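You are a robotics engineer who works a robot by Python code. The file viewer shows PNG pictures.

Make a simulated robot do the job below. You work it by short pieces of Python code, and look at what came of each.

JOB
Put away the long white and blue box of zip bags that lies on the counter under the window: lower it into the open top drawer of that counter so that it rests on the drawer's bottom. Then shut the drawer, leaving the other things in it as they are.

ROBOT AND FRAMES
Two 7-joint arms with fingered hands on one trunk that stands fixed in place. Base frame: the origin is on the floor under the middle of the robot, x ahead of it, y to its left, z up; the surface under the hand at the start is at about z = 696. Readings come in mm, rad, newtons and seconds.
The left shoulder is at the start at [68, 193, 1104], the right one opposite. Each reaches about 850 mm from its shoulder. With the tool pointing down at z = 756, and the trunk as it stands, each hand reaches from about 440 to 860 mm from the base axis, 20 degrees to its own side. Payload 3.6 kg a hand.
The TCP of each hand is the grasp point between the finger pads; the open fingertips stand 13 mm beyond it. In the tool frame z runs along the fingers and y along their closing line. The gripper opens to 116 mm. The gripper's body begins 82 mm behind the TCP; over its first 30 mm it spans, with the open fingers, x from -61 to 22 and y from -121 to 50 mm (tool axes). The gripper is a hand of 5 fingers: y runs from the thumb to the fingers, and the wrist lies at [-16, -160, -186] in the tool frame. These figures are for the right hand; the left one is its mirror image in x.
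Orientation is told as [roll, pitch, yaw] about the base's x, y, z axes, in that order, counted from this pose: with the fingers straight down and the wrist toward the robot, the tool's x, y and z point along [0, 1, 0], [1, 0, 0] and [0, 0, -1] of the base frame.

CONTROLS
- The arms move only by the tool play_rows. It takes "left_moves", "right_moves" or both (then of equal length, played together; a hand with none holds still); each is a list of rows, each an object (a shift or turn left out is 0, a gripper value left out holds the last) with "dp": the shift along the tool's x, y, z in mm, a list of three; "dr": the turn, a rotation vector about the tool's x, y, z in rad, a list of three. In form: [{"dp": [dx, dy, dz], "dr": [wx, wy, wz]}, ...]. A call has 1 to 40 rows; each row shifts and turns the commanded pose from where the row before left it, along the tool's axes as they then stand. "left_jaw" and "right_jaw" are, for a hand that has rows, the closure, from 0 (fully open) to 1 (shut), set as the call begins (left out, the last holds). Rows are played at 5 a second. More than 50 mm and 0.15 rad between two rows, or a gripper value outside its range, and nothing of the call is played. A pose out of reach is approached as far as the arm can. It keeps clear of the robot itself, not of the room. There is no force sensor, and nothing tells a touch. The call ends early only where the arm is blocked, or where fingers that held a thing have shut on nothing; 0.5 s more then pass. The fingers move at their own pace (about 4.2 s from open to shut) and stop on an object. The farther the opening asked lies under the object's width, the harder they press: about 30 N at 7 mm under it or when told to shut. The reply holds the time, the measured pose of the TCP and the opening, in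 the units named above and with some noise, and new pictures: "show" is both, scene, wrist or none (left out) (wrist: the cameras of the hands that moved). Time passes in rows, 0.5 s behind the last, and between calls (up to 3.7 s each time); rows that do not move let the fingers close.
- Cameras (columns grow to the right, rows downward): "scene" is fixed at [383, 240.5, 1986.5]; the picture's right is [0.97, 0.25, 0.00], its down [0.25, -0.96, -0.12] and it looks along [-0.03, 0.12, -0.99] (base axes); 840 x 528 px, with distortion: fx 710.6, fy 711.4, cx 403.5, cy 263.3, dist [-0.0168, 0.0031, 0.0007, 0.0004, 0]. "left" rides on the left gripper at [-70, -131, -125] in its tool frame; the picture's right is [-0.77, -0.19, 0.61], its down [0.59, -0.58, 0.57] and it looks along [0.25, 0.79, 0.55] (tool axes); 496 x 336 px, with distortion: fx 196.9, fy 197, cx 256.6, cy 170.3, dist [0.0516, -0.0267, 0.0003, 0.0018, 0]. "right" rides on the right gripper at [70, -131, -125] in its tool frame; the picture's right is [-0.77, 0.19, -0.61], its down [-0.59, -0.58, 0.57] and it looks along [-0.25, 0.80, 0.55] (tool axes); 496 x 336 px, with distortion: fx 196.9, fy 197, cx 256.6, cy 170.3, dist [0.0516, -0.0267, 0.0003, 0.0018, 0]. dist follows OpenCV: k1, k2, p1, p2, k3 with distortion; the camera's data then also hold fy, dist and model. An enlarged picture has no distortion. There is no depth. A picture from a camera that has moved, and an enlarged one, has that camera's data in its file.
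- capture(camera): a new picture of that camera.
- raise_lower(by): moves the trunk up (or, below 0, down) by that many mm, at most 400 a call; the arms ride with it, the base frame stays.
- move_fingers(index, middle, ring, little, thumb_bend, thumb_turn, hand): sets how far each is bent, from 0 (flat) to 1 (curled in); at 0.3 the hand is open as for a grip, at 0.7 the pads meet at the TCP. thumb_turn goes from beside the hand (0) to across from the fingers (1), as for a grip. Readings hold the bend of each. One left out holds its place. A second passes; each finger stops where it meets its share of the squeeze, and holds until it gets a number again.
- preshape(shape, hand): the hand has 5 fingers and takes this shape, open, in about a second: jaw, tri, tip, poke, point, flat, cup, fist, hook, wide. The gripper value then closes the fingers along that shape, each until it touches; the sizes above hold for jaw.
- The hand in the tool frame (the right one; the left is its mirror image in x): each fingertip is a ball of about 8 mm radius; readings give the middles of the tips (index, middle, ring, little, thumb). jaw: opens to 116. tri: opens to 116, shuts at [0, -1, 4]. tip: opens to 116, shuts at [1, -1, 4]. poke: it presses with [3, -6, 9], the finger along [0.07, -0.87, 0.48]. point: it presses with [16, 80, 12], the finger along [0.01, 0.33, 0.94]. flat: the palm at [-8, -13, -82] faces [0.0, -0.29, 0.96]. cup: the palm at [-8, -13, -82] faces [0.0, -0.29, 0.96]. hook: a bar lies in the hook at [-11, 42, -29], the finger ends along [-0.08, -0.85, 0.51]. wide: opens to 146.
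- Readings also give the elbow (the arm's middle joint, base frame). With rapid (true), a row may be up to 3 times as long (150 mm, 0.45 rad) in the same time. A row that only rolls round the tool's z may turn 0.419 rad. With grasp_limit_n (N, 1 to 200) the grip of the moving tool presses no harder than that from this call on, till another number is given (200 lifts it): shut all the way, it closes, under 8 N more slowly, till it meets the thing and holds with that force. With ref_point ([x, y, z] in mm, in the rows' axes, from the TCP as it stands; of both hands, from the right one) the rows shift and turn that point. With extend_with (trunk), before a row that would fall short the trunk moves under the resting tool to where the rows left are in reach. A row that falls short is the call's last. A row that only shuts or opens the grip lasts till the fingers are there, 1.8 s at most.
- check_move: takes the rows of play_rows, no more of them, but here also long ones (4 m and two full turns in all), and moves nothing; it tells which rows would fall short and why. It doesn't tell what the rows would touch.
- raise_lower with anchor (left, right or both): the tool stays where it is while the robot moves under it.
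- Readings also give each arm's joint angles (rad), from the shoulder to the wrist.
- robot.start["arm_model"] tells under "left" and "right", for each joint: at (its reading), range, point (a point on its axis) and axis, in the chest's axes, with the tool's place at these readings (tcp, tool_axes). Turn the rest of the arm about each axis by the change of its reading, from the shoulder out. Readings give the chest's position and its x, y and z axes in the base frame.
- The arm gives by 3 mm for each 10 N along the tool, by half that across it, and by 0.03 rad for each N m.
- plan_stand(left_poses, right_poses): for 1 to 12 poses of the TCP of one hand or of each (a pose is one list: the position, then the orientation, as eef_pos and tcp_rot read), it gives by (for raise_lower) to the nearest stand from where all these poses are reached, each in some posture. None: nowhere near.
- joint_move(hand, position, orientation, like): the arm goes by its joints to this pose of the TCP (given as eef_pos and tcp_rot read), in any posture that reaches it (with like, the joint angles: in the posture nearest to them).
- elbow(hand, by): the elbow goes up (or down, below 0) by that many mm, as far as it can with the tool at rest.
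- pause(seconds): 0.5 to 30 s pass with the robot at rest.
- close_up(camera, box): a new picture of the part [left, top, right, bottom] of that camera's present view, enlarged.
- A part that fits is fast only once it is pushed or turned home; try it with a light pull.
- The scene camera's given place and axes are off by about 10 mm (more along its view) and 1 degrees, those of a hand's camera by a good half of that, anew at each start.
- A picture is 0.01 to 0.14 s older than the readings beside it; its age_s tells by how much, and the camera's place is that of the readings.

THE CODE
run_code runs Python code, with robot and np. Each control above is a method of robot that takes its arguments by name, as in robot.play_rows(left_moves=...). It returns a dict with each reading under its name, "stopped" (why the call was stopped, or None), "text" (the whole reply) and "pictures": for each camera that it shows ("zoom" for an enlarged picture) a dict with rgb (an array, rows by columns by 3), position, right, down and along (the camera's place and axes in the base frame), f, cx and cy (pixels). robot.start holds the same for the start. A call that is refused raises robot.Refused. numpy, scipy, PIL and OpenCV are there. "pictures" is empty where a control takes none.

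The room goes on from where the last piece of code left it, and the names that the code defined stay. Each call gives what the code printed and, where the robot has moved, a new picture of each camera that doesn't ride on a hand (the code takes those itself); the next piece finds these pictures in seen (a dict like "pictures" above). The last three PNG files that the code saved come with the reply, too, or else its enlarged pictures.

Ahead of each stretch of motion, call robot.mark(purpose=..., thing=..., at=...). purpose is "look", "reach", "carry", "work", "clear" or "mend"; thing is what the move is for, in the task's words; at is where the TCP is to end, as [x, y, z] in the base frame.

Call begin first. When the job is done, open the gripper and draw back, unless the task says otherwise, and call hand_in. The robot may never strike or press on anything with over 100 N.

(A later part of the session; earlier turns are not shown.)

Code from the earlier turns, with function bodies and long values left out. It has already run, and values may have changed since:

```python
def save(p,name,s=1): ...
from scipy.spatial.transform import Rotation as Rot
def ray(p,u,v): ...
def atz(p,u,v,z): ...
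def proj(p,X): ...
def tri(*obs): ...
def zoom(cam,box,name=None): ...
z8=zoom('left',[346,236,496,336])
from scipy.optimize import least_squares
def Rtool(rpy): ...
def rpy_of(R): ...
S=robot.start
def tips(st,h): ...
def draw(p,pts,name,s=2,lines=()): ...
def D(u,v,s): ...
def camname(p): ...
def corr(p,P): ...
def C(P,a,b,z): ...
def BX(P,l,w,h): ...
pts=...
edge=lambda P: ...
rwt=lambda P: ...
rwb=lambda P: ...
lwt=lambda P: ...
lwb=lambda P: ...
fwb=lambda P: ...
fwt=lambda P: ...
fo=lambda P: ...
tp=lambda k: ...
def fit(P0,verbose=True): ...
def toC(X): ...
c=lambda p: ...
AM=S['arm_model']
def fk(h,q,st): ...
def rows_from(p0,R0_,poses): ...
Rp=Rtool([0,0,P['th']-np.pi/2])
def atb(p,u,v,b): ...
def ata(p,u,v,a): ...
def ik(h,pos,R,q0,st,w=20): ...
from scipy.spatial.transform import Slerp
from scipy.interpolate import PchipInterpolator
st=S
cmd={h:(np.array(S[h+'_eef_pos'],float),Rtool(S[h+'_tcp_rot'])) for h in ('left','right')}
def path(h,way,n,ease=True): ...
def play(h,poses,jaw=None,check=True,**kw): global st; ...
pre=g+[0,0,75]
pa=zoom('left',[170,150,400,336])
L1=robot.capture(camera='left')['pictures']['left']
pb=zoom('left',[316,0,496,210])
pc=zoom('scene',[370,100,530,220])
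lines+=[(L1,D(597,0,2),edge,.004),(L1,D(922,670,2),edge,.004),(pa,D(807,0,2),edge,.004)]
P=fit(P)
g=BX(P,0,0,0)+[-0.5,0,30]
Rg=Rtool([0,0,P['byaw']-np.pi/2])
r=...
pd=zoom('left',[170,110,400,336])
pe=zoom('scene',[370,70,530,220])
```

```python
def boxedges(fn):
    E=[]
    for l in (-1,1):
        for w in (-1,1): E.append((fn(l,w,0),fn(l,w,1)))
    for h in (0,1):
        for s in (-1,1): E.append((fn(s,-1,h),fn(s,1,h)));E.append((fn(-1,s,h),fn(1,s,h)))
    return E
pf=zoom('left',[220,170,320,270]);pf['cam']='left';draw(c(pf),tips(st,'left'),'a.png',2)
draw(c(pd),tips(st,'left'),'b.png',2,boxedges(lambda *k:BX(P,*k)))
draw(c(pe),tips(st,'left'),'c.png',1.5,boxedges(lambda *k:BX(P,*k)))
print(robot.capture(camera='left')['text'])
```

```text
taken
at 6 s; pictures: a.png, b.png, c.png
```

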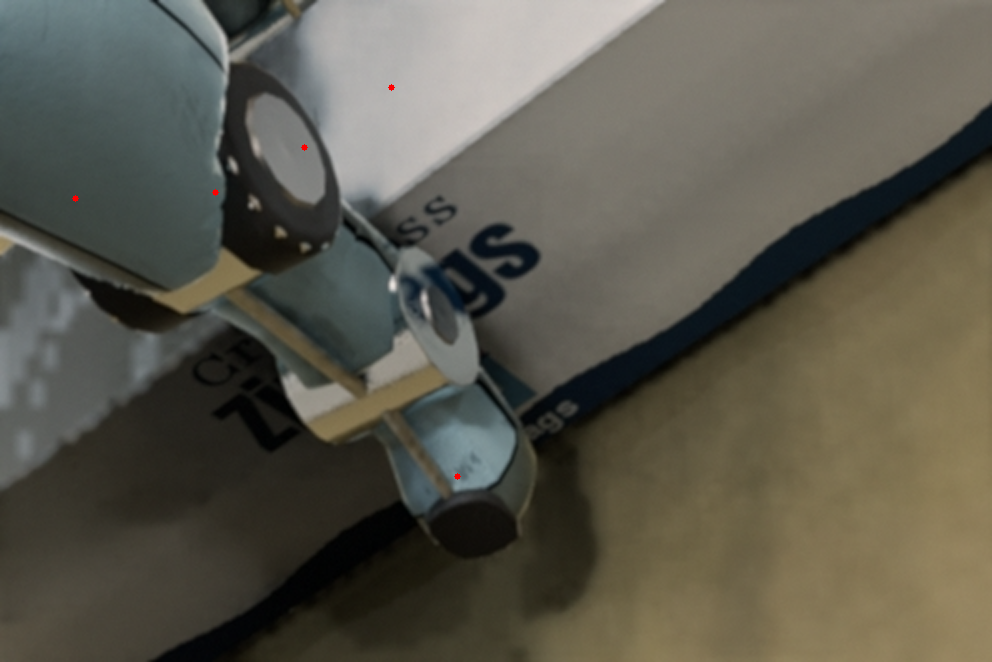

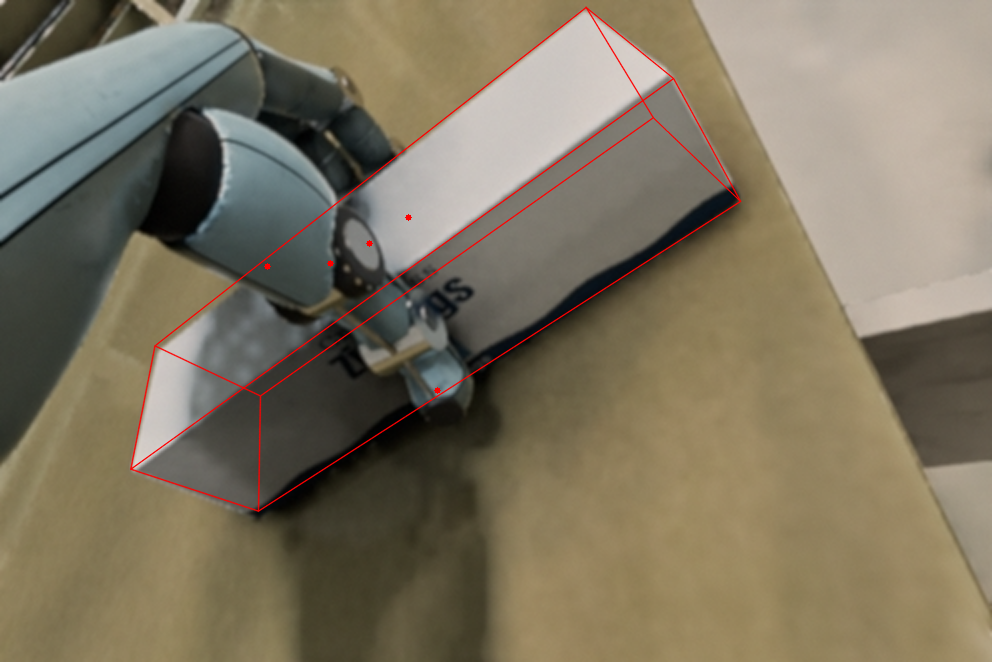

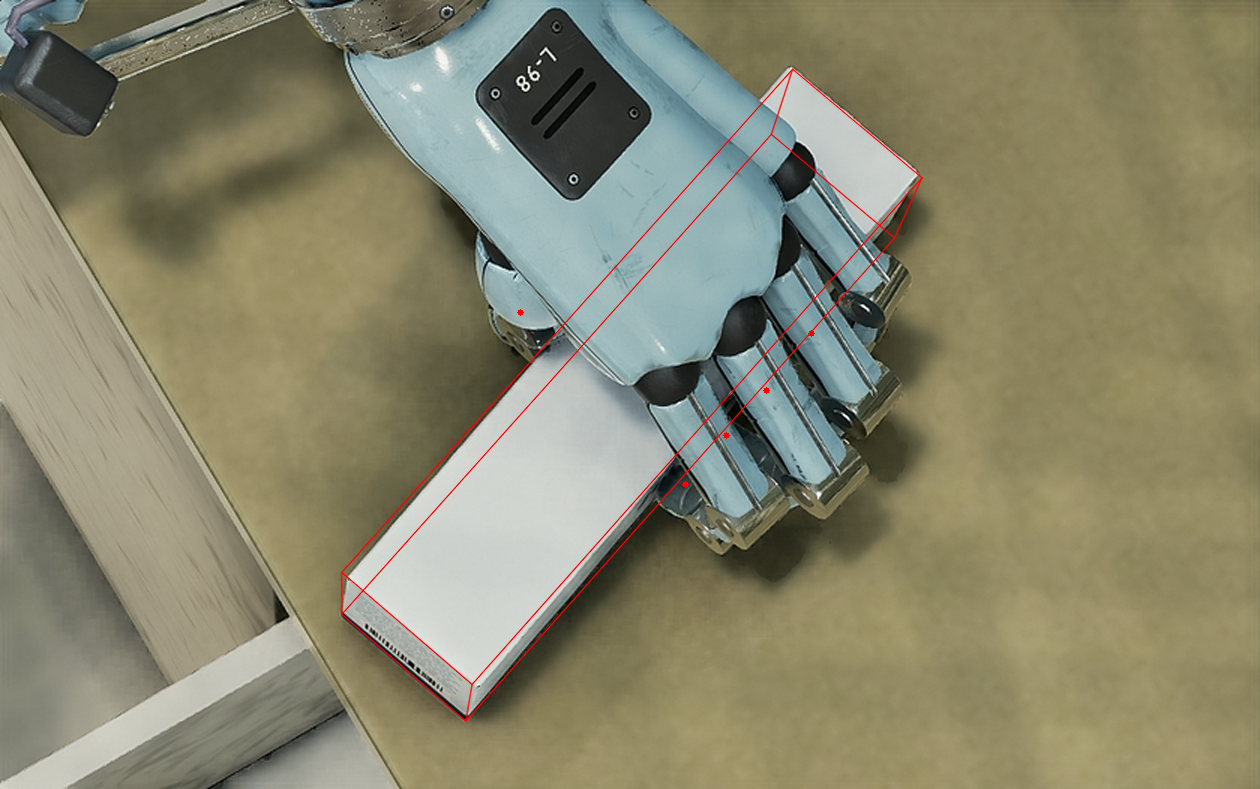

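```python
st_grasp=st
def boxdist(X,lo,hi): 
    X=np.array([toC(x) for x in X]);return np.linalg.norm(np.maximum(0,np.maximum(lo-X,X-hi)),axis=1).min()
obst={'lwall':([292,119,690],[560,131,830]),'front':([274,-552,670],[292,152,870]),'counter':([560,-900,0],[1100,900,890])}
def clear(X):
    seg=np.vstack([np.linspace(X[i],X[i+1],12) for i in range(1,6)])
    return {k:round(boxdist(seg,np.array(a),np.array(b))) for k,(a,b) in obst.items()}
for up in (0,80,120,160):
  for tilt in (0,0.2):
    s2=dict(st);s2['chest position']=np.array(st['chest position'])+[0,0,up]
    q=np.array(st['left_joint angles']);Rt=Rp@Rot.from_rotvec([-tilt,0,0]).as_matrix()
    W=[(g+[0,0,max(up,60)],Rg),(C(P,550,0,980),Rt),(C(P,432,-135,960),Rt),(C(P,432,-135,880),Rt),(C(P,432,-135,800),Rt),(C(P,432,-135,726),Rt)]
    for p_,R_ in W:
        q,e=ik('left',p_,R_,q,s2)
    X,_=fk('left',q,s2)
    print(up,tilt,round(e,1),q,'elbow',toC(X[3]).round(),'wrist',toC(X[5]).round(),clear(X))
for b in (-220,-385):
  for yaw in (0.785,1.05):
    Rr=Rtool([0,0,yaw])
    W=[(C(P,215,b,930),Rr),(C(P,215,b,740),Rr),(C(P,380,b,740),Rr),(C(P,555,b,740),Rr)]
    print(b,yaw,robot.check_move(right_moves=rows_from(*cmd['right'],W))['text'])
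    print(robot.plan_stand(right_poses=[[float(v) for v in list(w[0])+[0,0,yaw]] for w in W])['text'])
```

```text
0 0 0.0 [-0.12   0.632  0.12   2.163  1.126 -1.123 -0.601] elbow [283. 257. 859.] wrist [448.  25. 912.] {'lwall': 46, 'front': 64, 'counter': 112}
0 0.2 0.0 [-0.171  0.378  0.297  2.091  1.283 -1.168 -0.948] elbow [219. 229. 826.] wrist [448.  59. 877.] {'lwall': 15, 'front': 28, 'counter': 112}
80 0 0.0 [-0.125  0.423  0.123  1.948  1.073 -1.1   -0.893] elbow [237. 223. 906.] wrist [448.  25. 912.] {'lwall': 65, 'front': 31, 'counter': 112}
80 0.2 0.0 [-0.145  0.229  0.311  1.85   1.266 -1.161 -1.242] elbow [192. 194. 889.] wrist [448.  59. 877.] {'lwall': 39, 'front': 2, 'counter': 112}
120 0 0.0 [-0.112  0.343  0.136  1.819  1.068 -1.073 -1.039] elbow [223. 205. 936.] wrist [448.  25. 912.] {'lwall': 80, 'front': 41, 'counter': 112}
120 0.2 0.0 [-0.116  0.176  0.332  1.707  1.272 -1.15  -1.389] elbow [188. 177. 924.] wrist [448.  59. 877.] {'lwall': 55, 'front': 19, 'counter': 112}
160 0 0.0 [-0.086  0.279  0.155  1.673  1.078 -1.038 -1.186] elbow [215. 187. 969.] wrist [448.  25. 912.] {'lwall': 97, 'front': 62, 'counter': 112}
160 0.2 0.0 [-0.074  0.141  0.357  1.546  1.287 -1.133 -1.539] elbow [190. 161. 960.] wrist [448.  59. 877.] {'lwall': 69, 'front': 39, 'counter': 112}
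-220 0.785 right hand would fall short: row 1, 2, 3 (row 1: joint 4 at its end (1 is at the shoulder); short by 153.0 mm and 0.349 rad; another posture of the arm reaches the last pose; with extend_with the robot looks for a place from which the rows are in reach)
right fingertips at the last pose, as now bent (base frame): [[588.0, 287.0, 735.0], [602.0, 274.0, 735.0], [614.0, 261.0, 740.0], [626.0, 249.0, 760.0], [500.0, 187.0, 736.0]]
by: None
-220 1.05 right hand would fall short: row 1, 2, 3 (row 1: joint 4, 6 at its end (1 is at the shoulder); short by 147.0 mm and 0.454 rad; another posture of the arm reaches the last pose; with extend_with the robot looks for a place from which the rows are in reach)
right fingertips at the last pose, as now bent (base frame): [[573.0, 296.0, 735.0], [589.0, 286.0, 735.0], [605.0, 277.0, 740.0], [619.0, 269.0, 760.0], [514.0, 176.0, 736.0]]
by: None
-385 0.785 every row is in reach
right fingertips at the last pose, as now bent (base frame): [[705.0, 170.0, 735.0], [718.0, 157.0, 735.0], [731.0, 144.0, 740.0], [742.0, 132.0, 760.0], [617.0, 70.0, 736.0]]
by: 0.0
-385 1.05 right hand would fall short: row 1 (row 1: joint 7 at its end (1 is at the shoulder); short by 23.0 mm and 0.087 rad; another posture of the arm reaches the last pose; with extend_with the robot looks for a place from which the rows are in reach)
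right fingertips at the last pose, as now bent (base frame): [[689.0, 179.0, 735.0], [706.0, 169.0, 735.0], [721.0, 160.0, 740.0], [735.0, 152.0, 760.0], [631.0, 59.0, 736.0]]
by: -200.0
at 6 s; pictures: scene
```

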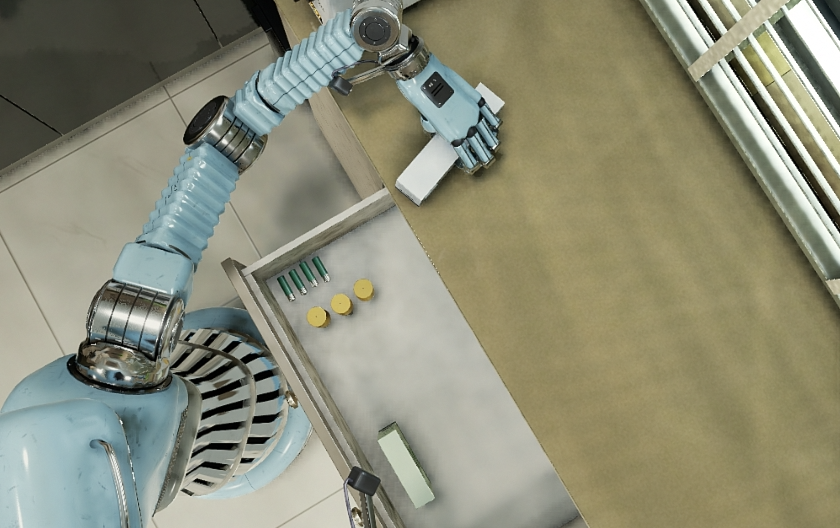

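```python
def ik_el(h,pos,R,q0,st,ez):
    rg=np.array(AM[h]['range'])
    def f(q):
        X,Q=fk(h,q,st);return np.r_[X[-1]-pos,300*Rot.from_matrix(R.T@Q).as_rotvec(),0.1*(X[3][2]-ez),0.3*(q-q0)]
    r=least_squares(f,np.clip(q0,rg[:,0]+1e-3,rg[:,1]-1e-3),bounds=(rg[:,0],rg[:,1]));return r.x,np.linalg.norm(r.fun[:6])
for up in (0,80):
 for tilt in (0,0.2):
  for by in (80,140,200):
    s2=dict(st);s2['chest position']=np.array(st['chest position'])+[0,0,up]
    q=np.array(st['left_joint angles']);Rt=Rp@Rot.from_rotvec([-tilt,0,0]).as_matrix()
    W=[(g+[0,0,max(up,50)],Rg),(C(P,550,0,970),Rp),(C(P,432,-135,950),Rp)]
    for p_,R_ in W: q,e=ik('left',p_,R_,q,s2)
    ez=fk('left',q,s2)[0][3][2]
    q,e=ik_el('left',p_,R_,q,s2,ez+by);q1=q
    for p_,R_ in [(C(P,432,-135,880),Rt),(C(P,432,-135,800),Rt),(C(P,432,-135,726),Rt)]: q,e=ik('left',p_,R_,q,s2)
    X,_=fk('left',q,s2)
    print(up,tilt,by,round(ez),q1.round(2),round(e,1),q.round(2),'elbow',toC(X[3]).round(),clear(X))
```

```text
0 0 80 932 [ 0.06  1.24  0.42  2.4   1.59 -1.18 -0.03] 0.0 [-0.13  0.9  -0.04  2.16  1.18 -0.86 -0.46] elbow [330. 290. 913.] {'lwall': 75, 'front': 109, 'counter': 112}
0 0 140 932 [-0.1   1.43  0.45  2.39  1.65 -0.95 -0.04] 0.0 [-0.11  1.07 -0.16  2.16  1.19 -0.69 -0.36] elbow [361. 298. 951.] {'lwall': 89, 'front': 135, 'counter': 112}
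0 0 200 932 [-0.35  1.61  0.58  2.38  1.74 -0.74 -0.08] 0.0 [-0.06  1.22 -0.29  2.17  1.18 -0.54 -0.26] elbow [386. 298. 986.] {'lwall': 100, 'front': 155, 'counter': 112}
0 0.2 80 932 [ 0.06  1.24  0.42  2.4   1.59 -1.18 -0.03] 0.0 [-0.23  0.72  0.08  2.09  1.42 -0.8  -0.85] elbow [276. 291. 883.] {'lwall': 42, 'front': 81, 'counter': 112}
0 0.2 140 932 [-0.1   1.43  0.45  2.39  1.65 -0.95 -0.04] 0.0 [-0.24  0.89 -0.04  2.09  1.49 -0.62 -0.82] elbow [308. 309. 918.] {'lwall': 52, 'front': 104, 'counter': 112}
0 0.2 200 932 [-0.35  1.61  0.58  2.38  1.74 -0.74 -0.08] 0.0 [-0.22  1.05 -0.15  2.09  1.56 -0.46 -0.8 ] elbow [337. 316. 951.] {'lwall': 58, 'front': 123, 'counter': 112}
80 0 80 944 [-0.02  1.01  0.28  2.39  1.37 -1.18 -0.18] 0.0 [-0.13  0.72 -0.1   1.95  1.17 -0.81 -0.72] elbow [295. 267. 951.] {'lwall': 88, 'front': 92, 'counter': 112}
80 0 140 944 [-0.09  1.23  0.22  2.38  1.41 -0.95 -0.13] 0.0 [-0.1   0.89 -0.25  1.95  1.2  -0.64 -0.62] elbow [331. 280. 984.] {'lwall': 99, 'front': 124, 'counter': 112}
80 0 200 944 [-0.17  1.43  0.18  2.38  1.45 -0.73 -0.09] 0.0 [-0.05  1.02 -0.38  1.95  1.21 -0.51 -0.52] elbow [ 359.  283. 1010.] {'lwall': 105, 'front': 146, 'counter': 112}
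80 0.2 80 944 [-0.02  1.01  0.28  2.39  1.37 -1.18 -0.18] 0.0 [-0.2   0.56  0.03  1.85  1.47 -0.81 -1.16] elbow [248. 261. 930.] {'lwall': 54, 'front': 60, 'counter': 112}
80 0.2 140 944 [-0.09  1.23  0.22  2.38  1.41 -0.95 -0.13] 0.0 [-0.19  0.71 -0.09  1.85  1.57 -0.65 -1.14] elbow [279. 280. 955.] {'lwall': 59, 'front': 87, 'counter': 112}
80 0.2 200 944 [-0.17  1.43  0.18  2.38  1.45 -0.73 -0.09] 0.0 [-0.18  0.82 -0.19  1.85  1.66 -0.53 -1.15] elbow [302. 289. 974.] {'lwall': 63, 'front': 105, 'counter': 112}
at 6 s; pictures: none, as the robot has not moved
```

```python
robot.mark(purpose='carry',thing='box of zip bags',at=[float(v) for v in C(P,432,-135,727)])
r=play('left',path('left',[(g+[0,-3,25],Rg),(g+[0,-20,50],Rg)],7))
pg=zoom('left',[170,100,400,336]);pg['cam']='left'
ph=zoom('scene',[370,70,530,220]);ph['cam']='scene'
Tg=(np.array(st_grasp['left_eef_pos']),Rtool(st_grasp['left_tcp_rot']))
def held(st): 
    p,R=np.array(st['left_eef_pos']),Rtool(st['left_tcp_rot'])
    return lambda *k:p+R@Tg[1].T@(BX(P,*k)-Tg[0])
draw(c(pg),[],'a.png',2,boxedges(held(st)));draw(c(ph),[],'b.png',1.5,boxedges(held(st)));save(pg,'c.png',2)
```

```text
max step 11.6 0.0
clock: 8.1
left_eef_pos: [391.8, 541.1, 969.7]
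left_tcp_rot: [-0.003, -0.001, -0.468]
left_grip_width: 54.4
left_shape: jaw
left_bend: [0.56, 0.56, 0.56, 0.58, 0.47, 0.99]
left_fingertips: [[-7.8, 28.2, 4.8], [9.7, 28.0, 4.2], [27.9, 28.3, 0.4], [44.3, 29.8, -16.2], [-0.7, -41.0, 6.2]]
left_joint angles: [0.028, 1.112, 0.984, 1.513, 1.604, -1.709, -0.73]
left_elbow: [70.1, 484.3, 985.3]
right_eef_pos: [534.6, 45.9, 1176.9]
right_tcp_rot: [0.001, 0.001, 0.003]
right_grip_width: 116.1
right_shape: jaw
right_bend: [0.3, 0.3, 0.3, 0.3, 0.3, 0.98]
right_fingertips: [[8.9, 66.3, 5.1], [-9.9, 65.9, 5.3], [-28.2, 65.6, -0.3], [-44.3, 65.6, -20.2], [-0.5, -67.3, 4.8]]
right_joint angles: [2.077, 0.747, -1.011, 1.775, -1.915, 1.801, -1.751]
right_elbow: [367.5, -243.5, 1268.0]
left joints allow a turn about the tool's z of: [0.698, -2.094]
trunk travel left (down, up): [-299.0, 463.0]
chest position: [48.6, 1.6, 1107.7]
chest axes: [[0.987, -0.0001, -0.161], [0.0, 1.0, -0.0004], [0.161, 0.0004, 0.987]]
cmd [391.019 540.457 969.679] [ 0.     0.    -0.466]
at 8 s; pictures: scene, a.png, b.png, c.png
```

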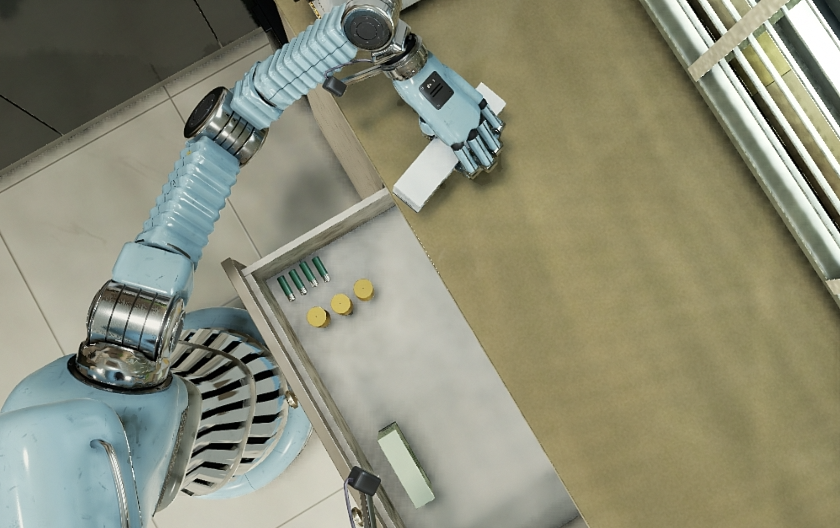

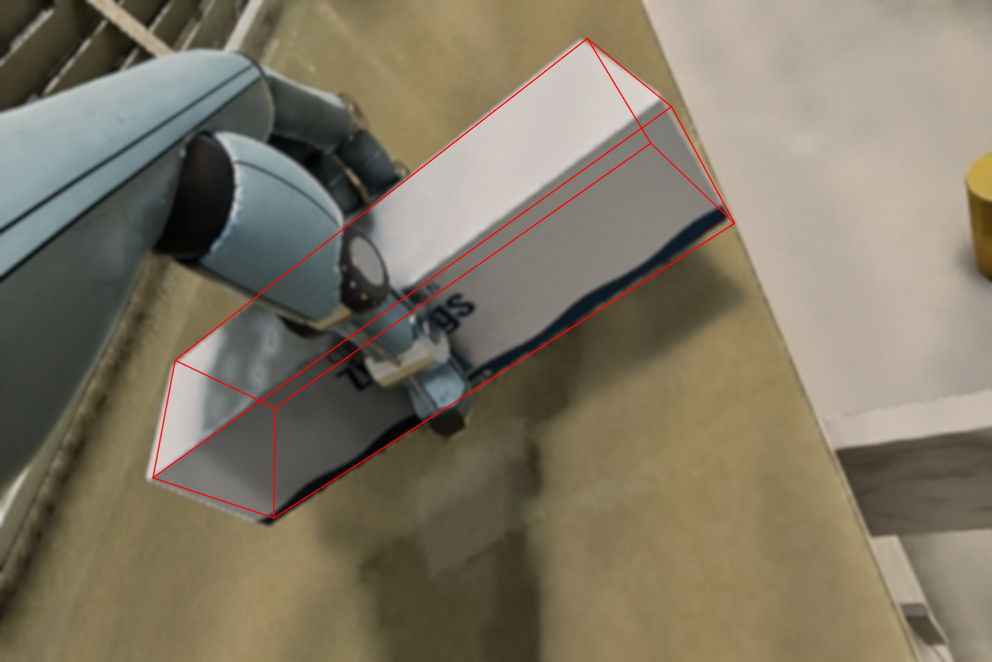

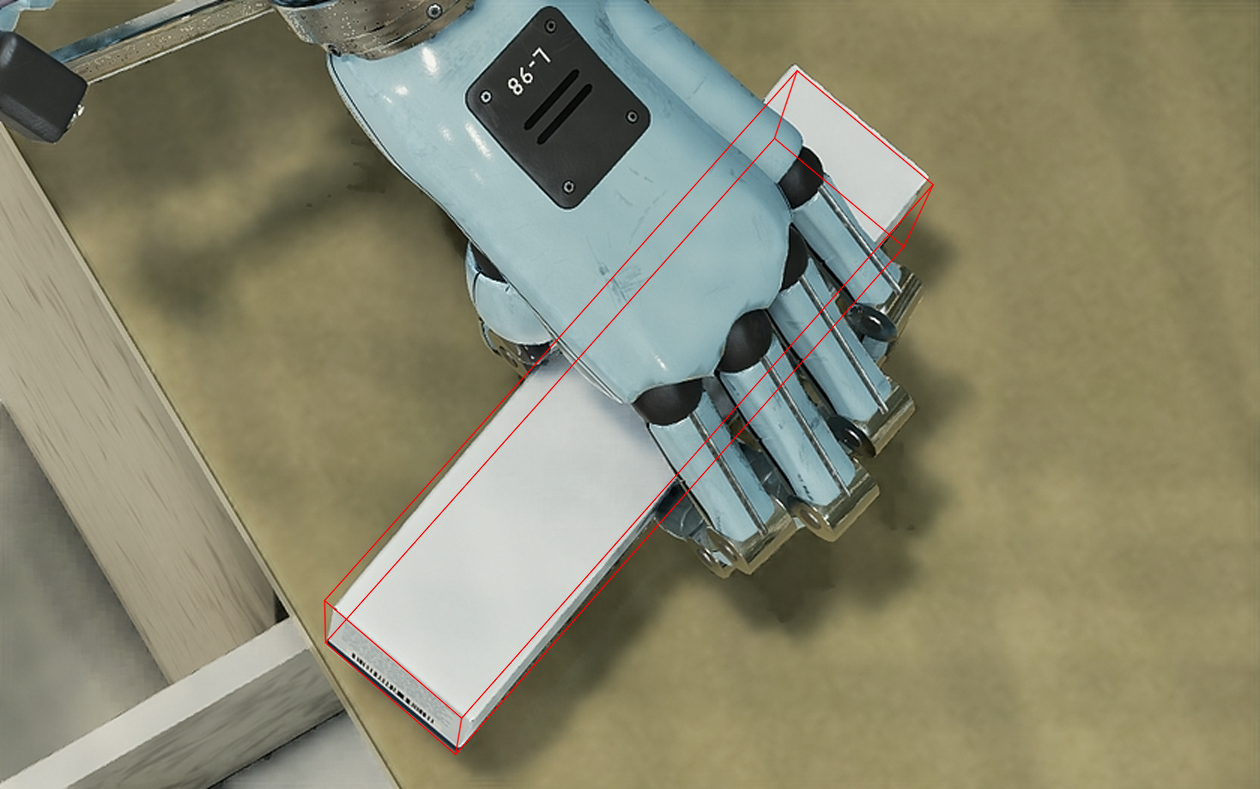

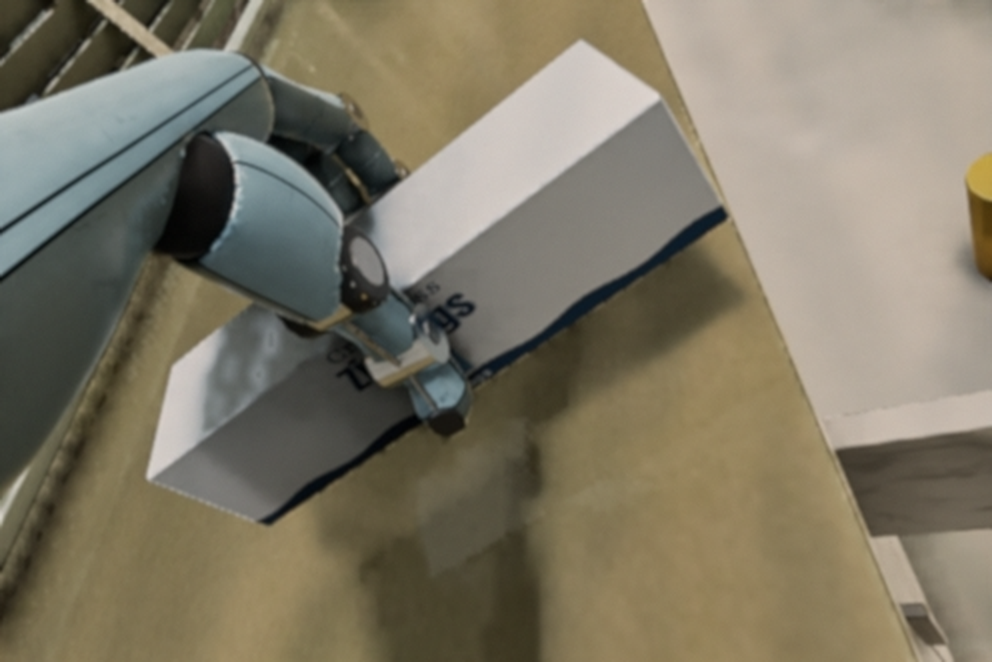

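```python
Rp=Rtool([0,0,P['th']-np.pi/2-0.012])
over=C(P,431,-135,945)
robot.mark(purpose='carry',thing='box of zip bags',at=[float(v) for v in C(P,431,-135,727)])
Rm=Rtool([0,0,-0.68])
r=play('left',path('left',[(C(P,500,-50,968),Rm),(over,Rp)],16))
pg=zoom('left',[170,100,400,336]);pg['cam']='left'
ph=zoom('scene',[280,240,560,450]);ph['cam']='scene'
draw(c(pg),[],'a.png',2,boxedges(held(st)));draw(c(ph),[],'b.png',1.5,boxedges(held(st)))
L2=robot.capture(camera='left')['pictures']['left'];L2['cam']='left';save(L2,'c.png',2)
```

```text
max step 32.4 0.031
clock: 11.7
left_eef_pos: [400.5, 208.9, 944.8]
left_tcp_rot: [0.0, 0.001, -0.797]
left_grip_width: 54.2
left_shape: jaw
left_bend: [0.56, 0.56, 0.56, 0.58, 0.47, 1.0]
left_fingertips: [[-7.8, 28.2, 4.8], [9.9, 28.5, 5.3], [27.9, 28.3, 0.4], [44.3, 29.8, -16.2], [-0.7, -41.0, 6.2]]
left_joint angles: [0.204, 0.977, 0.442, 2.409, 1.506, -1.477, -0.054]
left_elbow: [122.5, 456.3, 939.6]
right_eef_pos: [534.5, 45.8, 1176.9]
right_tcp_rot: [0.001, 0.001, 0.003]
right_grip_width: 116.1
right_shape: jaw
right_bend: [0.3, 0.3, 0.3, 0.3, 0.3, 0.98]
right_fingertips: [[8.9, 66.3, 5.1], [-9.9, 65.9, 5.3], [-28.2, 65.6, -0.3], [-44.3, 65.6, -20.2], [-0.5, -67.3, 4.8]]
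right_joint angles: [2.075, 0.747, -1.011, 1.775, -1.916, 1.799, -1.751]
right_elbow: [363.1, -244.3, 1270.1]
left joints allow a turn about the tool's z of: [3.316, -0.175]
trunk travel left (down, up): [-299.0, 463.0]
chest position: [48.6, 0.5, 1107.7]
chest axes: [[0.9871, 0.0, -0.1601], [0.0, 1.0, -0.0003], [0.1601, 0.0003, 0.9871]]
cmd [400.401 208.962 945.   ] [ 0.     0.    -0.798]
at 12 s; pictures: scene, a.png, b.png, c.png
```

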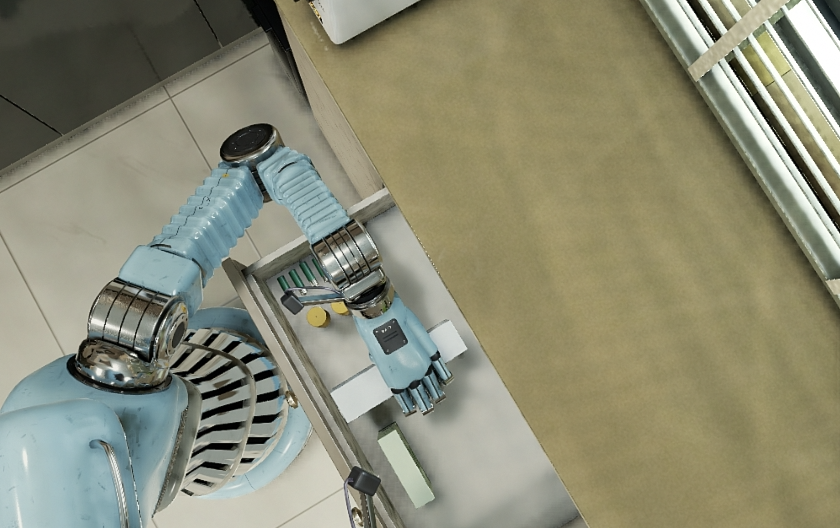

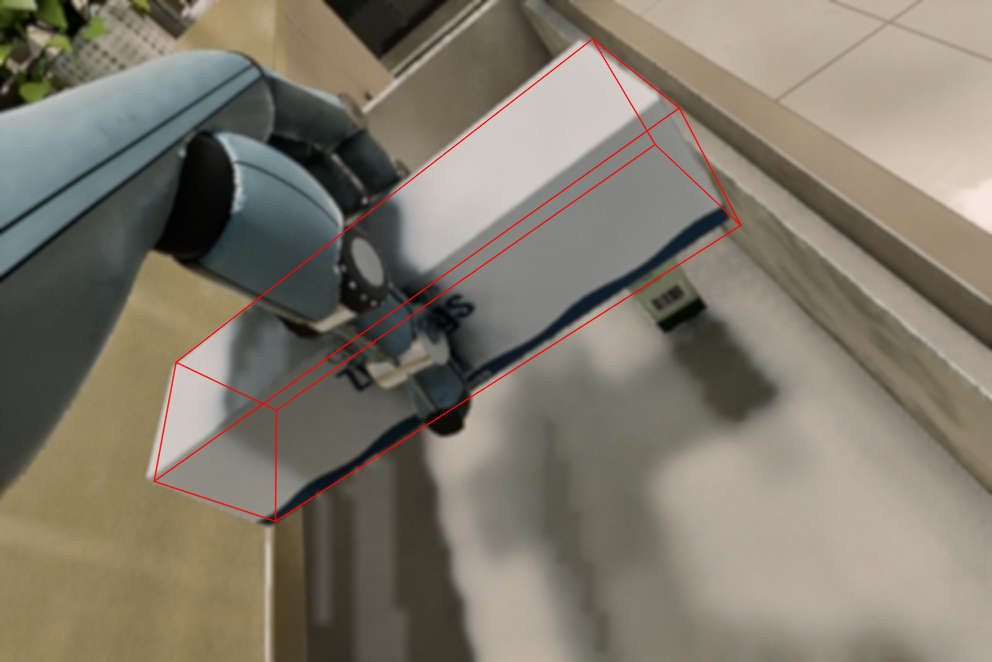

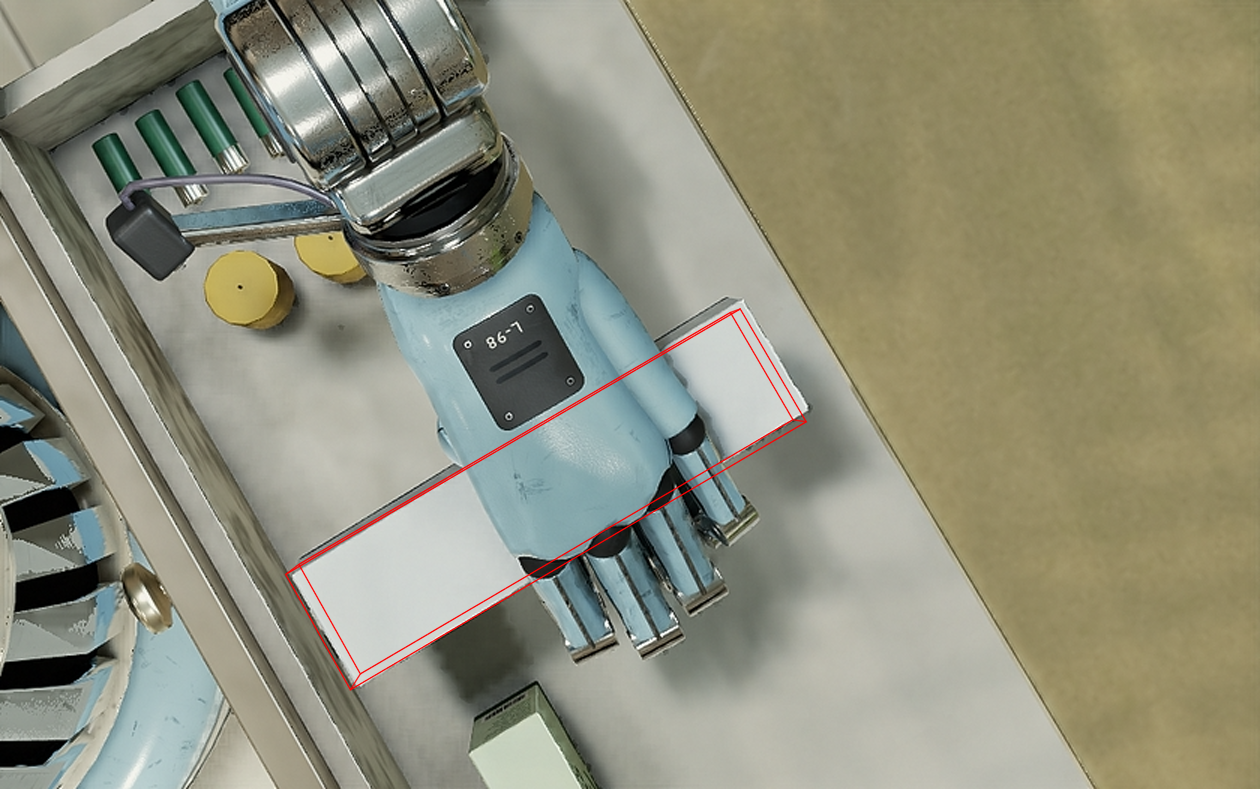

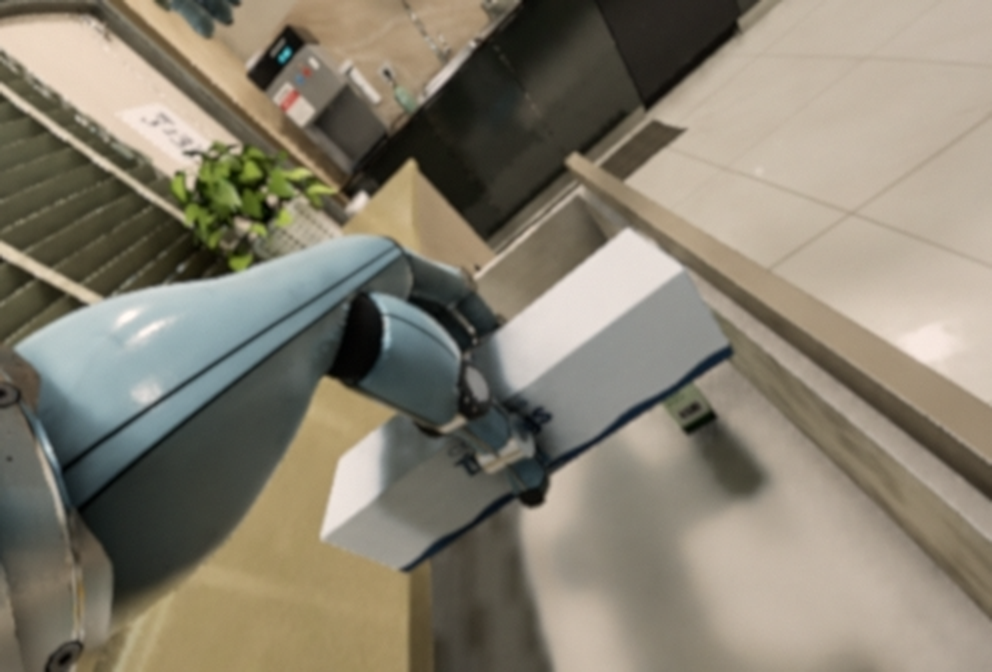

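```python
fi=lambda P:(C(P,P['af']-P['wt'],0,P['zf']),C(P,P['af']-P['wt'],100,P['zf']))
eb=lambda P:(C(P,P['ae'],0,P['zc']-P['ct']),C(P,P['ae'],100,P['zc']-P['ct']))
lines+=[(L2,D(409,600,2),edge,.004),(L2,D(413,160,2),edge,.004),(pg,D(268,655,2),edge,.004),(pg,D(306,655,2),eb,.004),(L2,D(990,443,2),fo,.004),(L2,D(990,477,2),fi,.004),
        (pg,D(990,405,2),fwt,.004),(pg,D(990,492,2),fwb,.004),(pg,D(990,240,2),fo,.004),(pg,D(990,283,2),fi,.004),(z8,D(147,0,2),eb,.003)]
pts+=[(L2,D(575,152,2),lambda P:C(P,P['af']-P['wt']-P['ft'],P['fR'],P['zf']),.005),(L2,D(564,160,2),lambda P:C(P,P['af']-P['wt'],P['fR'],P['zf']),.005),(L2,D(578,194,2),lambda P:C(P,P['af'],P['bR'],P['zw']),.005)]
P=fit(P)
def fitbox(obs,x0):
    def fn(x): 
        R=Rot.from_euler('xyz',x[3:]).as_matrix()
        return lambda l,w,h:x[:3]+R@np.array([l*P['L']/2,w*P['W']/2,(h-.5)*P['H']])
    def res(x):
        out=[]
        for p,uv,k,s in obs:
            o,r=ray(c(p),*uv);d=fn(x)(*k)-o;out+=list((d/np.linalg.norm(d)-r)/s)
        return out
    r=least_squares(res,x0,x_scale='jac');return r.x,fn(r.x),r.cost
obs=[(pg,D(*uv,2),k,.005) for k,uv in (((-1,-1,1),(581,40)),((-1,1,1),(663,97)),((-1,1,0),(728,216)),((1,1,1),(146,478)),((1,-1,1),(171,368)),((1,1,0),(267,525)))]
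obs+=[(ph,D(*uv,1.5),k,.001) for k,uv in (((-1,1,1),(291,575)),((-1,-1,1),(355,689)),((1,1,1),(745,302)),((1,-1,1),(807,409)),((1,1,0),(727,297)),((-1,1,0),(303,558)))]
xb,fb,cost=fitbox(obs,np.r_[over,0,0,P['th']]);print(toC(xb[:3]),xb[3:],cost)
for k in [(-1,-1,0),(-1,1,0),(1,-1,0),(1,1,0)]: print(k,toC(fb(*k)))
st_over=st
st=robot.elbow(hand='left',by=130);print(st['text'])
```

```text
cost 42.818210081323166
th=0.786±0.003, ae=560.115±1.161, zc=889.333±1.760, bx=390.762±1.159, by=560.089±0.944, byaw=1.107±0.005, L=197.671±1.089, W=49.052±0.626, H=55.013±1.291, cx=311.082±1.295, cy=323.125±1.663, cz=786.020±3.313, gx=508.048±1.979, gy=27.791±2.027, gz=822.333±3.793, ta=1053.775±3.945, t1=36.236±3.190, t2=-346.692±4.062, t3=-734.115±6.676, tw=23.461±1.834, tz=927.297±4.050, zb=695.692±1.904, zw=828.429±2.160, bR=-522.261±3.545, bL=118.888±2.475, af=302.657±1.617, wt=11.734±1.247, zf=861.812±3.516, ft=15.728±1.210, fR=-554.927±4.640, fL=151.037±2.624, ct=19.888±1.775, scene0=4.172±4.645, scene1=-1.768±4.476, scene2=6.618±3.633, scene3=-0.009±0.004, scene4=0.012±0.004, scene5=-0.004±0.004, left0=1.432±1.358, left1=0.250±1.384, left2=-5.691±1.647, left3=-0.010±0.003, left4=0.006±0.004, left5=0.003±0.003, right0=1.084±1.463, right1=3.569±1.477, right2=5.303±2.212, right3=0.005±0.004, right4=0.001±0.004, right5=0.004±0.003
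[0.6 0.4 0.7 0.4 0.3 0.3 0.3 0.6 0.7 0.4 0.2 0.4 0.4 0.6 0.1 0.2 0.3 0.1
 0.1 0.1 0.8 0.1 0.3 0.4 0.1 0.7 0.4 0.4 0.7 0.3 0.7 0.8 0.7 0.6 0.3 0.4
 0.3 0.3 0.2 0.9 0.4 0.7 0.4 0.7 0.9 0.5 0.4 0.3 0.2 0.7 0.9 0.2]
[-0.6 -0.4  0.7  0.2  0.5 -0.2  0.2  0.   0.7 -0.1 -0.2 -0.1  0.3  0.1
 -0.1  0.3 -1.1 -0.   0.1 -0.   0.5  0.3 -1.7 -0.2  1.6 -1.4 -0.4 -0.1
 -0.1 -0.3  0.3  0.3  0.1 -0.5 -0.9 -1.1  0.2 -0.1  8.7  2.7  0.8 -0.9
 -0.7 -5.9  0.2]
[ 432.304 -134.176  943.672] [0.047 0.002 0.795] 16.567955140999974
(-1, -1, 0) [ 333.634 -158.293  915.227]
(-1, 1, 0) [ 333.19  -109.296  917.516]
(1, -1, 0) [ 531.296 -156.488  914.874]
(1, 1, 0) [ 530.853 -107.491  917.163]
clock: 13.0
left_eef_pos: [400.2, 208.9, 944.9]
left_tcp_rot: [-0.002, -0.001, -0.797]
left_grip_width: 54.2
left_shape: jaw
left_bend: [0.56, 0.56, 0.56, 0.58, 0.47, 1.0]
left_fingertips: [[-7.8, 28.2, 4.8], [9.9, 28.5, 5.3], [27.9, 28.3, 0.4], [44.3, 29.8, -16.2], [-0.7, -41.0, 6.2]]
left_joint angles: [-0.11, 1.435, 0.435, 2.388, 1.66, -0.939, -0.068]
left_elbow: [73.6, 502.6, 1069.4]
right_eef_pos: [533.1, 44.5, 1176.2]
right_tcp_rot: [0.001, 0.001, 0.003]
right_grip_width: 116.1
right_shape: jaw
right_bend: [0.3, 0.3, 0.3, 0.3, 0.3, 0.98]
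right_fingertips: [[8.9, 66.3, 5.1], [-9.9, 65.9, 5.3], [-28.2, 65.6, -0.3], [-44.3, 65.6, -20.2], [-0.5, -67.3, 4.8]]
right_joint angles: [2.072, 0.745, -1.012, 1.775, -1.916, 1.798, -1.751]
right_elbow: [363.1, -244.3, 1270.1]
trunk travel left (down, up): [-299.0, 463.0]
chest position: [47.6, 1.1, 1108.6]
chest axes: [[0.9872, -0.0001, -0.1597], [0.0, 1.0, -0.0005], [0.1597, 0.0004, 0.9872]]
at 13 s; pictures: scene
```

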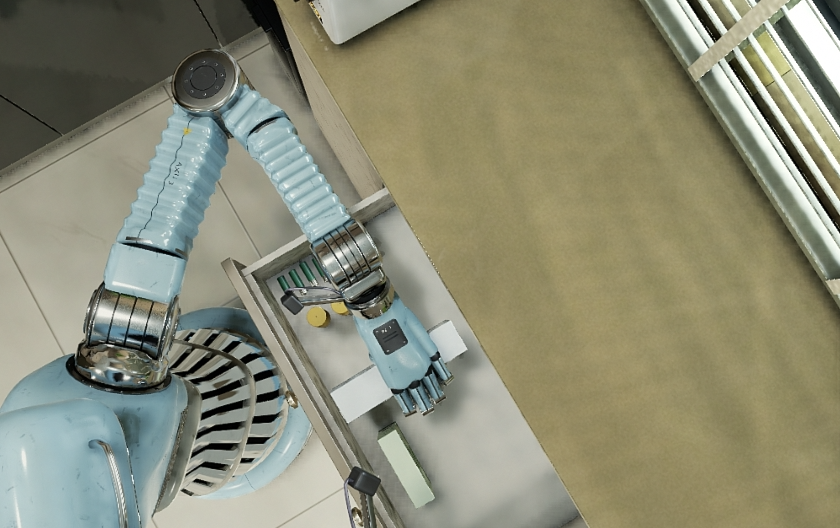

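```python
lines=[l for l in lines if not ((l[0] is L2 and l[2] in (fo,fi)) or (l[0] is pg and l[2] in (fo,fi)))]
P=fit(P,False)
ea=C(P,1,0,0);eb_=C(P,0,1,0)
Rq=Rot.from_rotvec(-0.04*ea).as_matrix()@Rot.from_rotvec([0,0,-0.008]).as_matrix()@Rp
robot.mark(purpose='carry',thing='box of zip bags',at=[float(v) for v in C(P,430,-135,725)])
r=play('left',path('left',[(C(P,430,-135,748),Rq)],14))
X,_=fk('left',st['left_joint angles'],st);print(clear(X))
pg2=zoom('left',[170,100,400,336]);pg2['cam']='left'
ph2=zoom('scene',[280,240,560,450]);ph2['cam']='scene'
save(pg2,'a.png',2);save(ph2,'b.png',1.5)
L3=robot.capture(camera='left')['pictures']['left'];L3['cam']='left'
def drawer_lines(P,da=0):
    a=P['af']+da
    return [(C(P,a,P['bR'],P['zb']),C(P,a,P['bL'],P['zb'])),(C(P,a,P['bR'],P['zw']),C(P,a,P['bL'],P['zw'])),(C(P,a,P['bR'],P['zb']),C(P,700,P['bR'],P['zb']))]
draw(c(L3),[],'c.png',2,drawer_lines(P))
```

```text
max step 21.9 0.005
clock: 16.1
left_eef_pos: [399.2, 208.5, 748.5]
left_tcp_rot: [0.001, -0.036, -0.801]
left_grip_width: 54.2
left_shape: jaw
left_bend: [0.56, 0.56, 0.56, 0.58, 0.47, 1.0]
left_fingertips: [[-7.8, 28.2, 4.8], [9.9, 28.5, 5.3], [27.9, 28.3, 0.4], [44.3, 29.8, -16.2], [-0.7, -41.0, 6.2]]
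left_joint angles: [-0.143, 1.131, -0.126, 2.201, 1.267, -0.644, -0.38]
left_elbow: [41.2, 473.0, 969.5]
right_eef_pos: [532.7, 44.3, 1176.6]
right_tcp_rot: [0.001, 0.001, 0.003]
right_grip_width: 116.1
right_shape: jaw
right_bend: [0.3, 0.3, 0.3, 0.3, 0.3, 0.98]
right_fingertips: [[8.9, 66.3, 5.1], [-9.9, 65.9, 5.3], [-28.2, 65.6, -0.3], [-44.3, 65.6, -20.2], [-0.5, -67.3, 4.8]]
right_joint angles: [2.073, 0.745, -1.012, 1.775, -1.916, 1.798, -1.751]
right_elbow: [363.1, -244.3, 1270.1]
left joints allow a turn about the tool's z of: [4.712, -1.396]
trunk travel left (down, up): [-299.0, 463.0]
chest position: [47.2, 0.9, 1108.6]
chest axes: [[0.9872, -0.0001, -0.1593], [0.0, 1.0, -0.0003], [0.1593, 0.0003, 0.9872]]
cmd [399.538 208.554 748.   ] [ 0.001 -0.04  -0.806]
{'lwall': 106, 'front': 146, 'counter': 114}
at 16 s; pictures: scene, a.png, b.png, c.png
```

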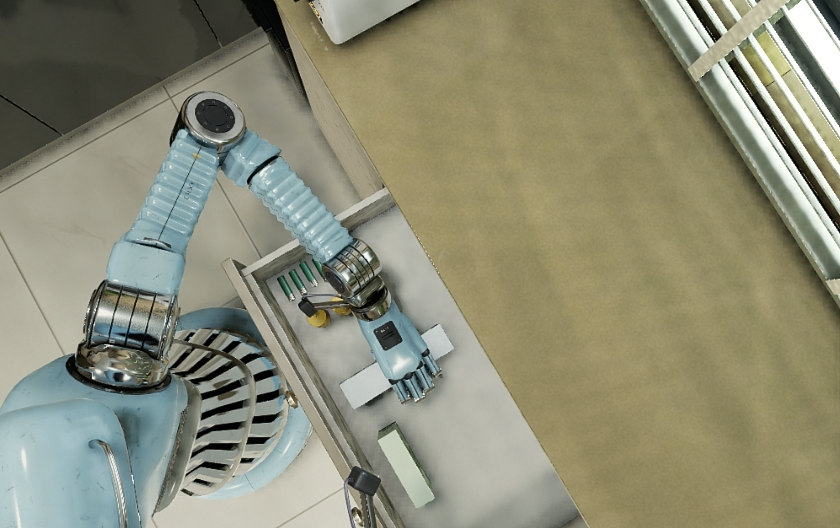

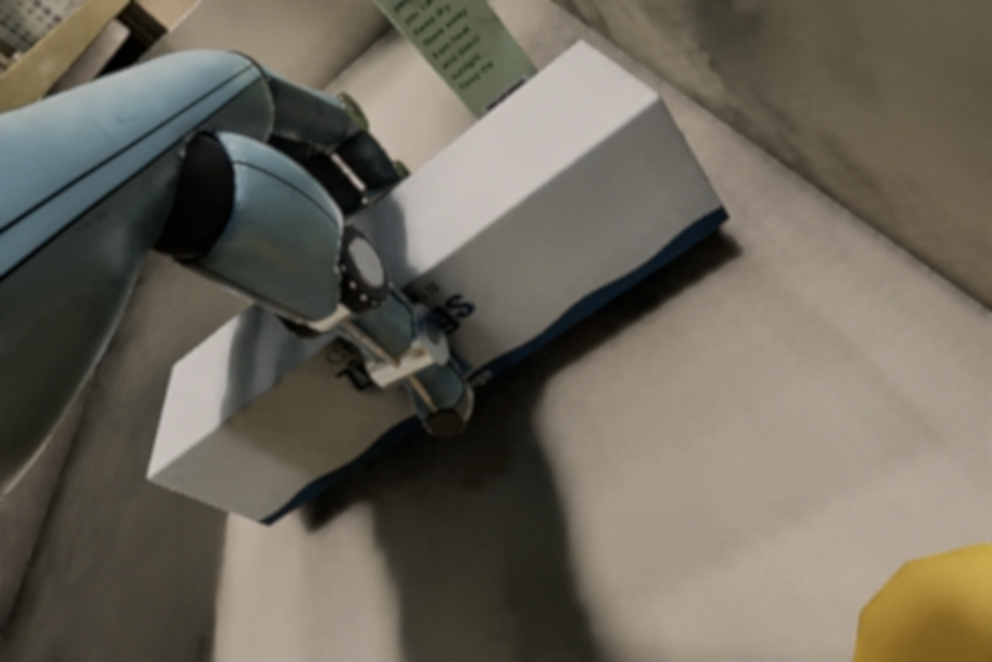

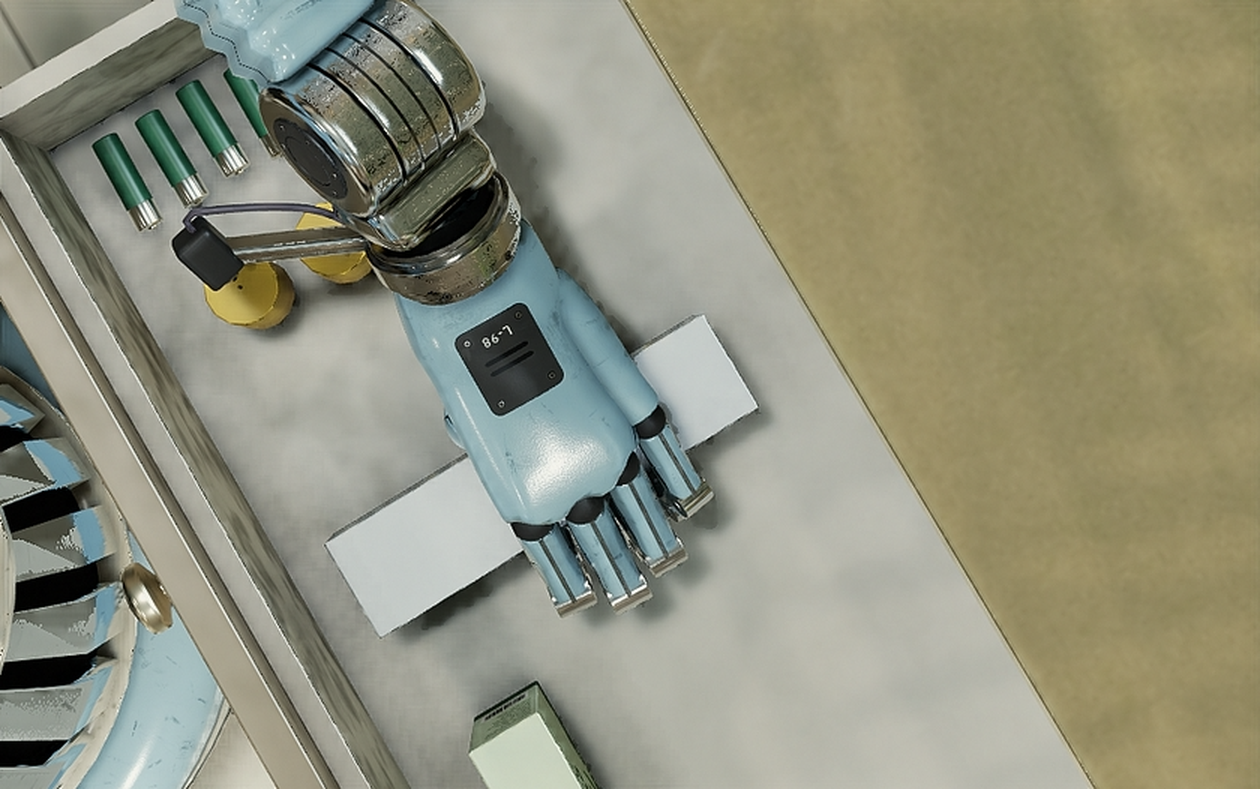

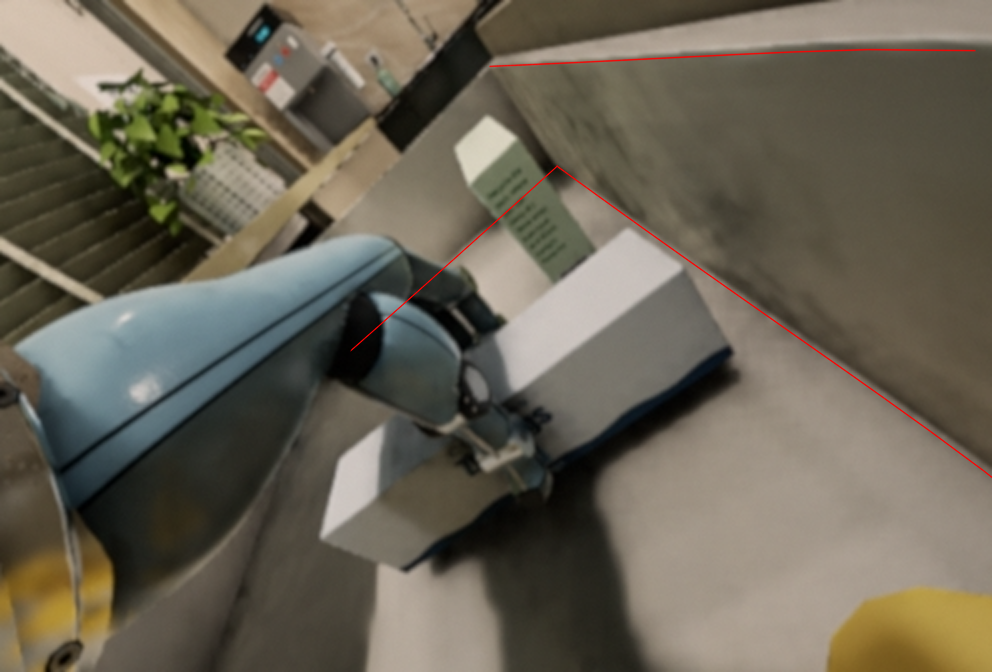

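```python
To=(np.array(st_over['left_eef_pos']),Rtool(st_over['left_tcp_rot']))
def held2(st):
    p,R=np.array(st['left_eef_pos']),Rtool(st['left_tcp_rot'])
    return lambda *k:p+R@To[1].T@(fb(*k)-To[0])
for k in [(-1,1,0),(1,1,0),(-1,-1,0),(1,-1,0)]:
    X=held2(st)(*k);print(toC(X),[proj(c(pg2),[X[0],X[1],z])[0].round()*2 for z in (X[2],700,696,692)])
r=play('left',path('left',[(C(P,430,-135,723.5),Rq)],7))
pg3=zoom('left',[170,100,400,336]);pg3['cam']='left';save(pg3,'a.png',2)
```

```text
[ 332.004 -109.097  720.351] [array([728., 222.]), array([750., 258.]), array([752., 264.]), array([756., 272.])]
[ 529.983 -107.992  720.041] [array([266., 532.]), array([304., 544.]), array([310., 548.]), array([318., 550.])]
[ 332.278 -158.226  719.875] [array([644., 146.]), array([666., 178.]), array([670., 184.]), array([672., 190.])]
[ 530.257 -157.121  719.565] [array([270., 420.]), array([302., 436.]), array([308., 438.]), array([314., 442.])]
max step 5.5 0.0
clock: 17.7
left_eef_pos: [399.7, 208.6, 726.4]
left_tcp_rot: [0.003, -0.041, -0.799]
left_grip_width: 54.2
left_shape: jaw
left_bend: [0.56, 0.56, 0.56, 0.58, 0.47, 1.0]
left_fingertips: [[-7.8, 28.2, 4.8], [9.9, 28.5, 5.3], [27.9, 28.3, 0.4], [44.3, 29.8, -16.2], [-0.7, -41.0, 6.2]]
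left_joint angles: [-0.133, 1.096, -0.176, 2.15, 1.26, -0.613, -0.436]
left_elbow: [39.5, 465.9, 959.7]
right_eef_pos: [533.9, 45.5, 1177.4]
right_tcp_rot: [0.001, 0.001, 0.003]
right_grip_width: 116.1
right_shape: jaw
right_bend: [0.3, 0.3, 0.3, 0.3, 0.3, 0.98]
right_fingertips: [[8.9, 66.3, 5.1], [-9.9, 65.9, 5.3], [-28.2, 65.6, -0.3], [-44.3, 65.6, -20.2], [-0.5, -67.3, 4.8]]
right_joint angles: [2.072, 0.745, -1.012, 1.775, -1.916, 1.798, -1.751]
right_elbow: [364.3, -245.1, 1268.1]
left joints allow a turn about the tool's z of: [4.712, -1.396]
trunk travel left (down, up): [-299.0, 463.0]
chest position: [47.0, -1.0, 1108.7]
chest axes: [[0.9873, 0.0003, -0.1589], [-0.0004, 1.0, -0.0003], [0.1589, 0.0003, 0.9873]]
cmd [399.538 208.554 723.5  ] [ 0.001 -0.04  -0.806]
at 18 s; pictures: scene, a.png
```

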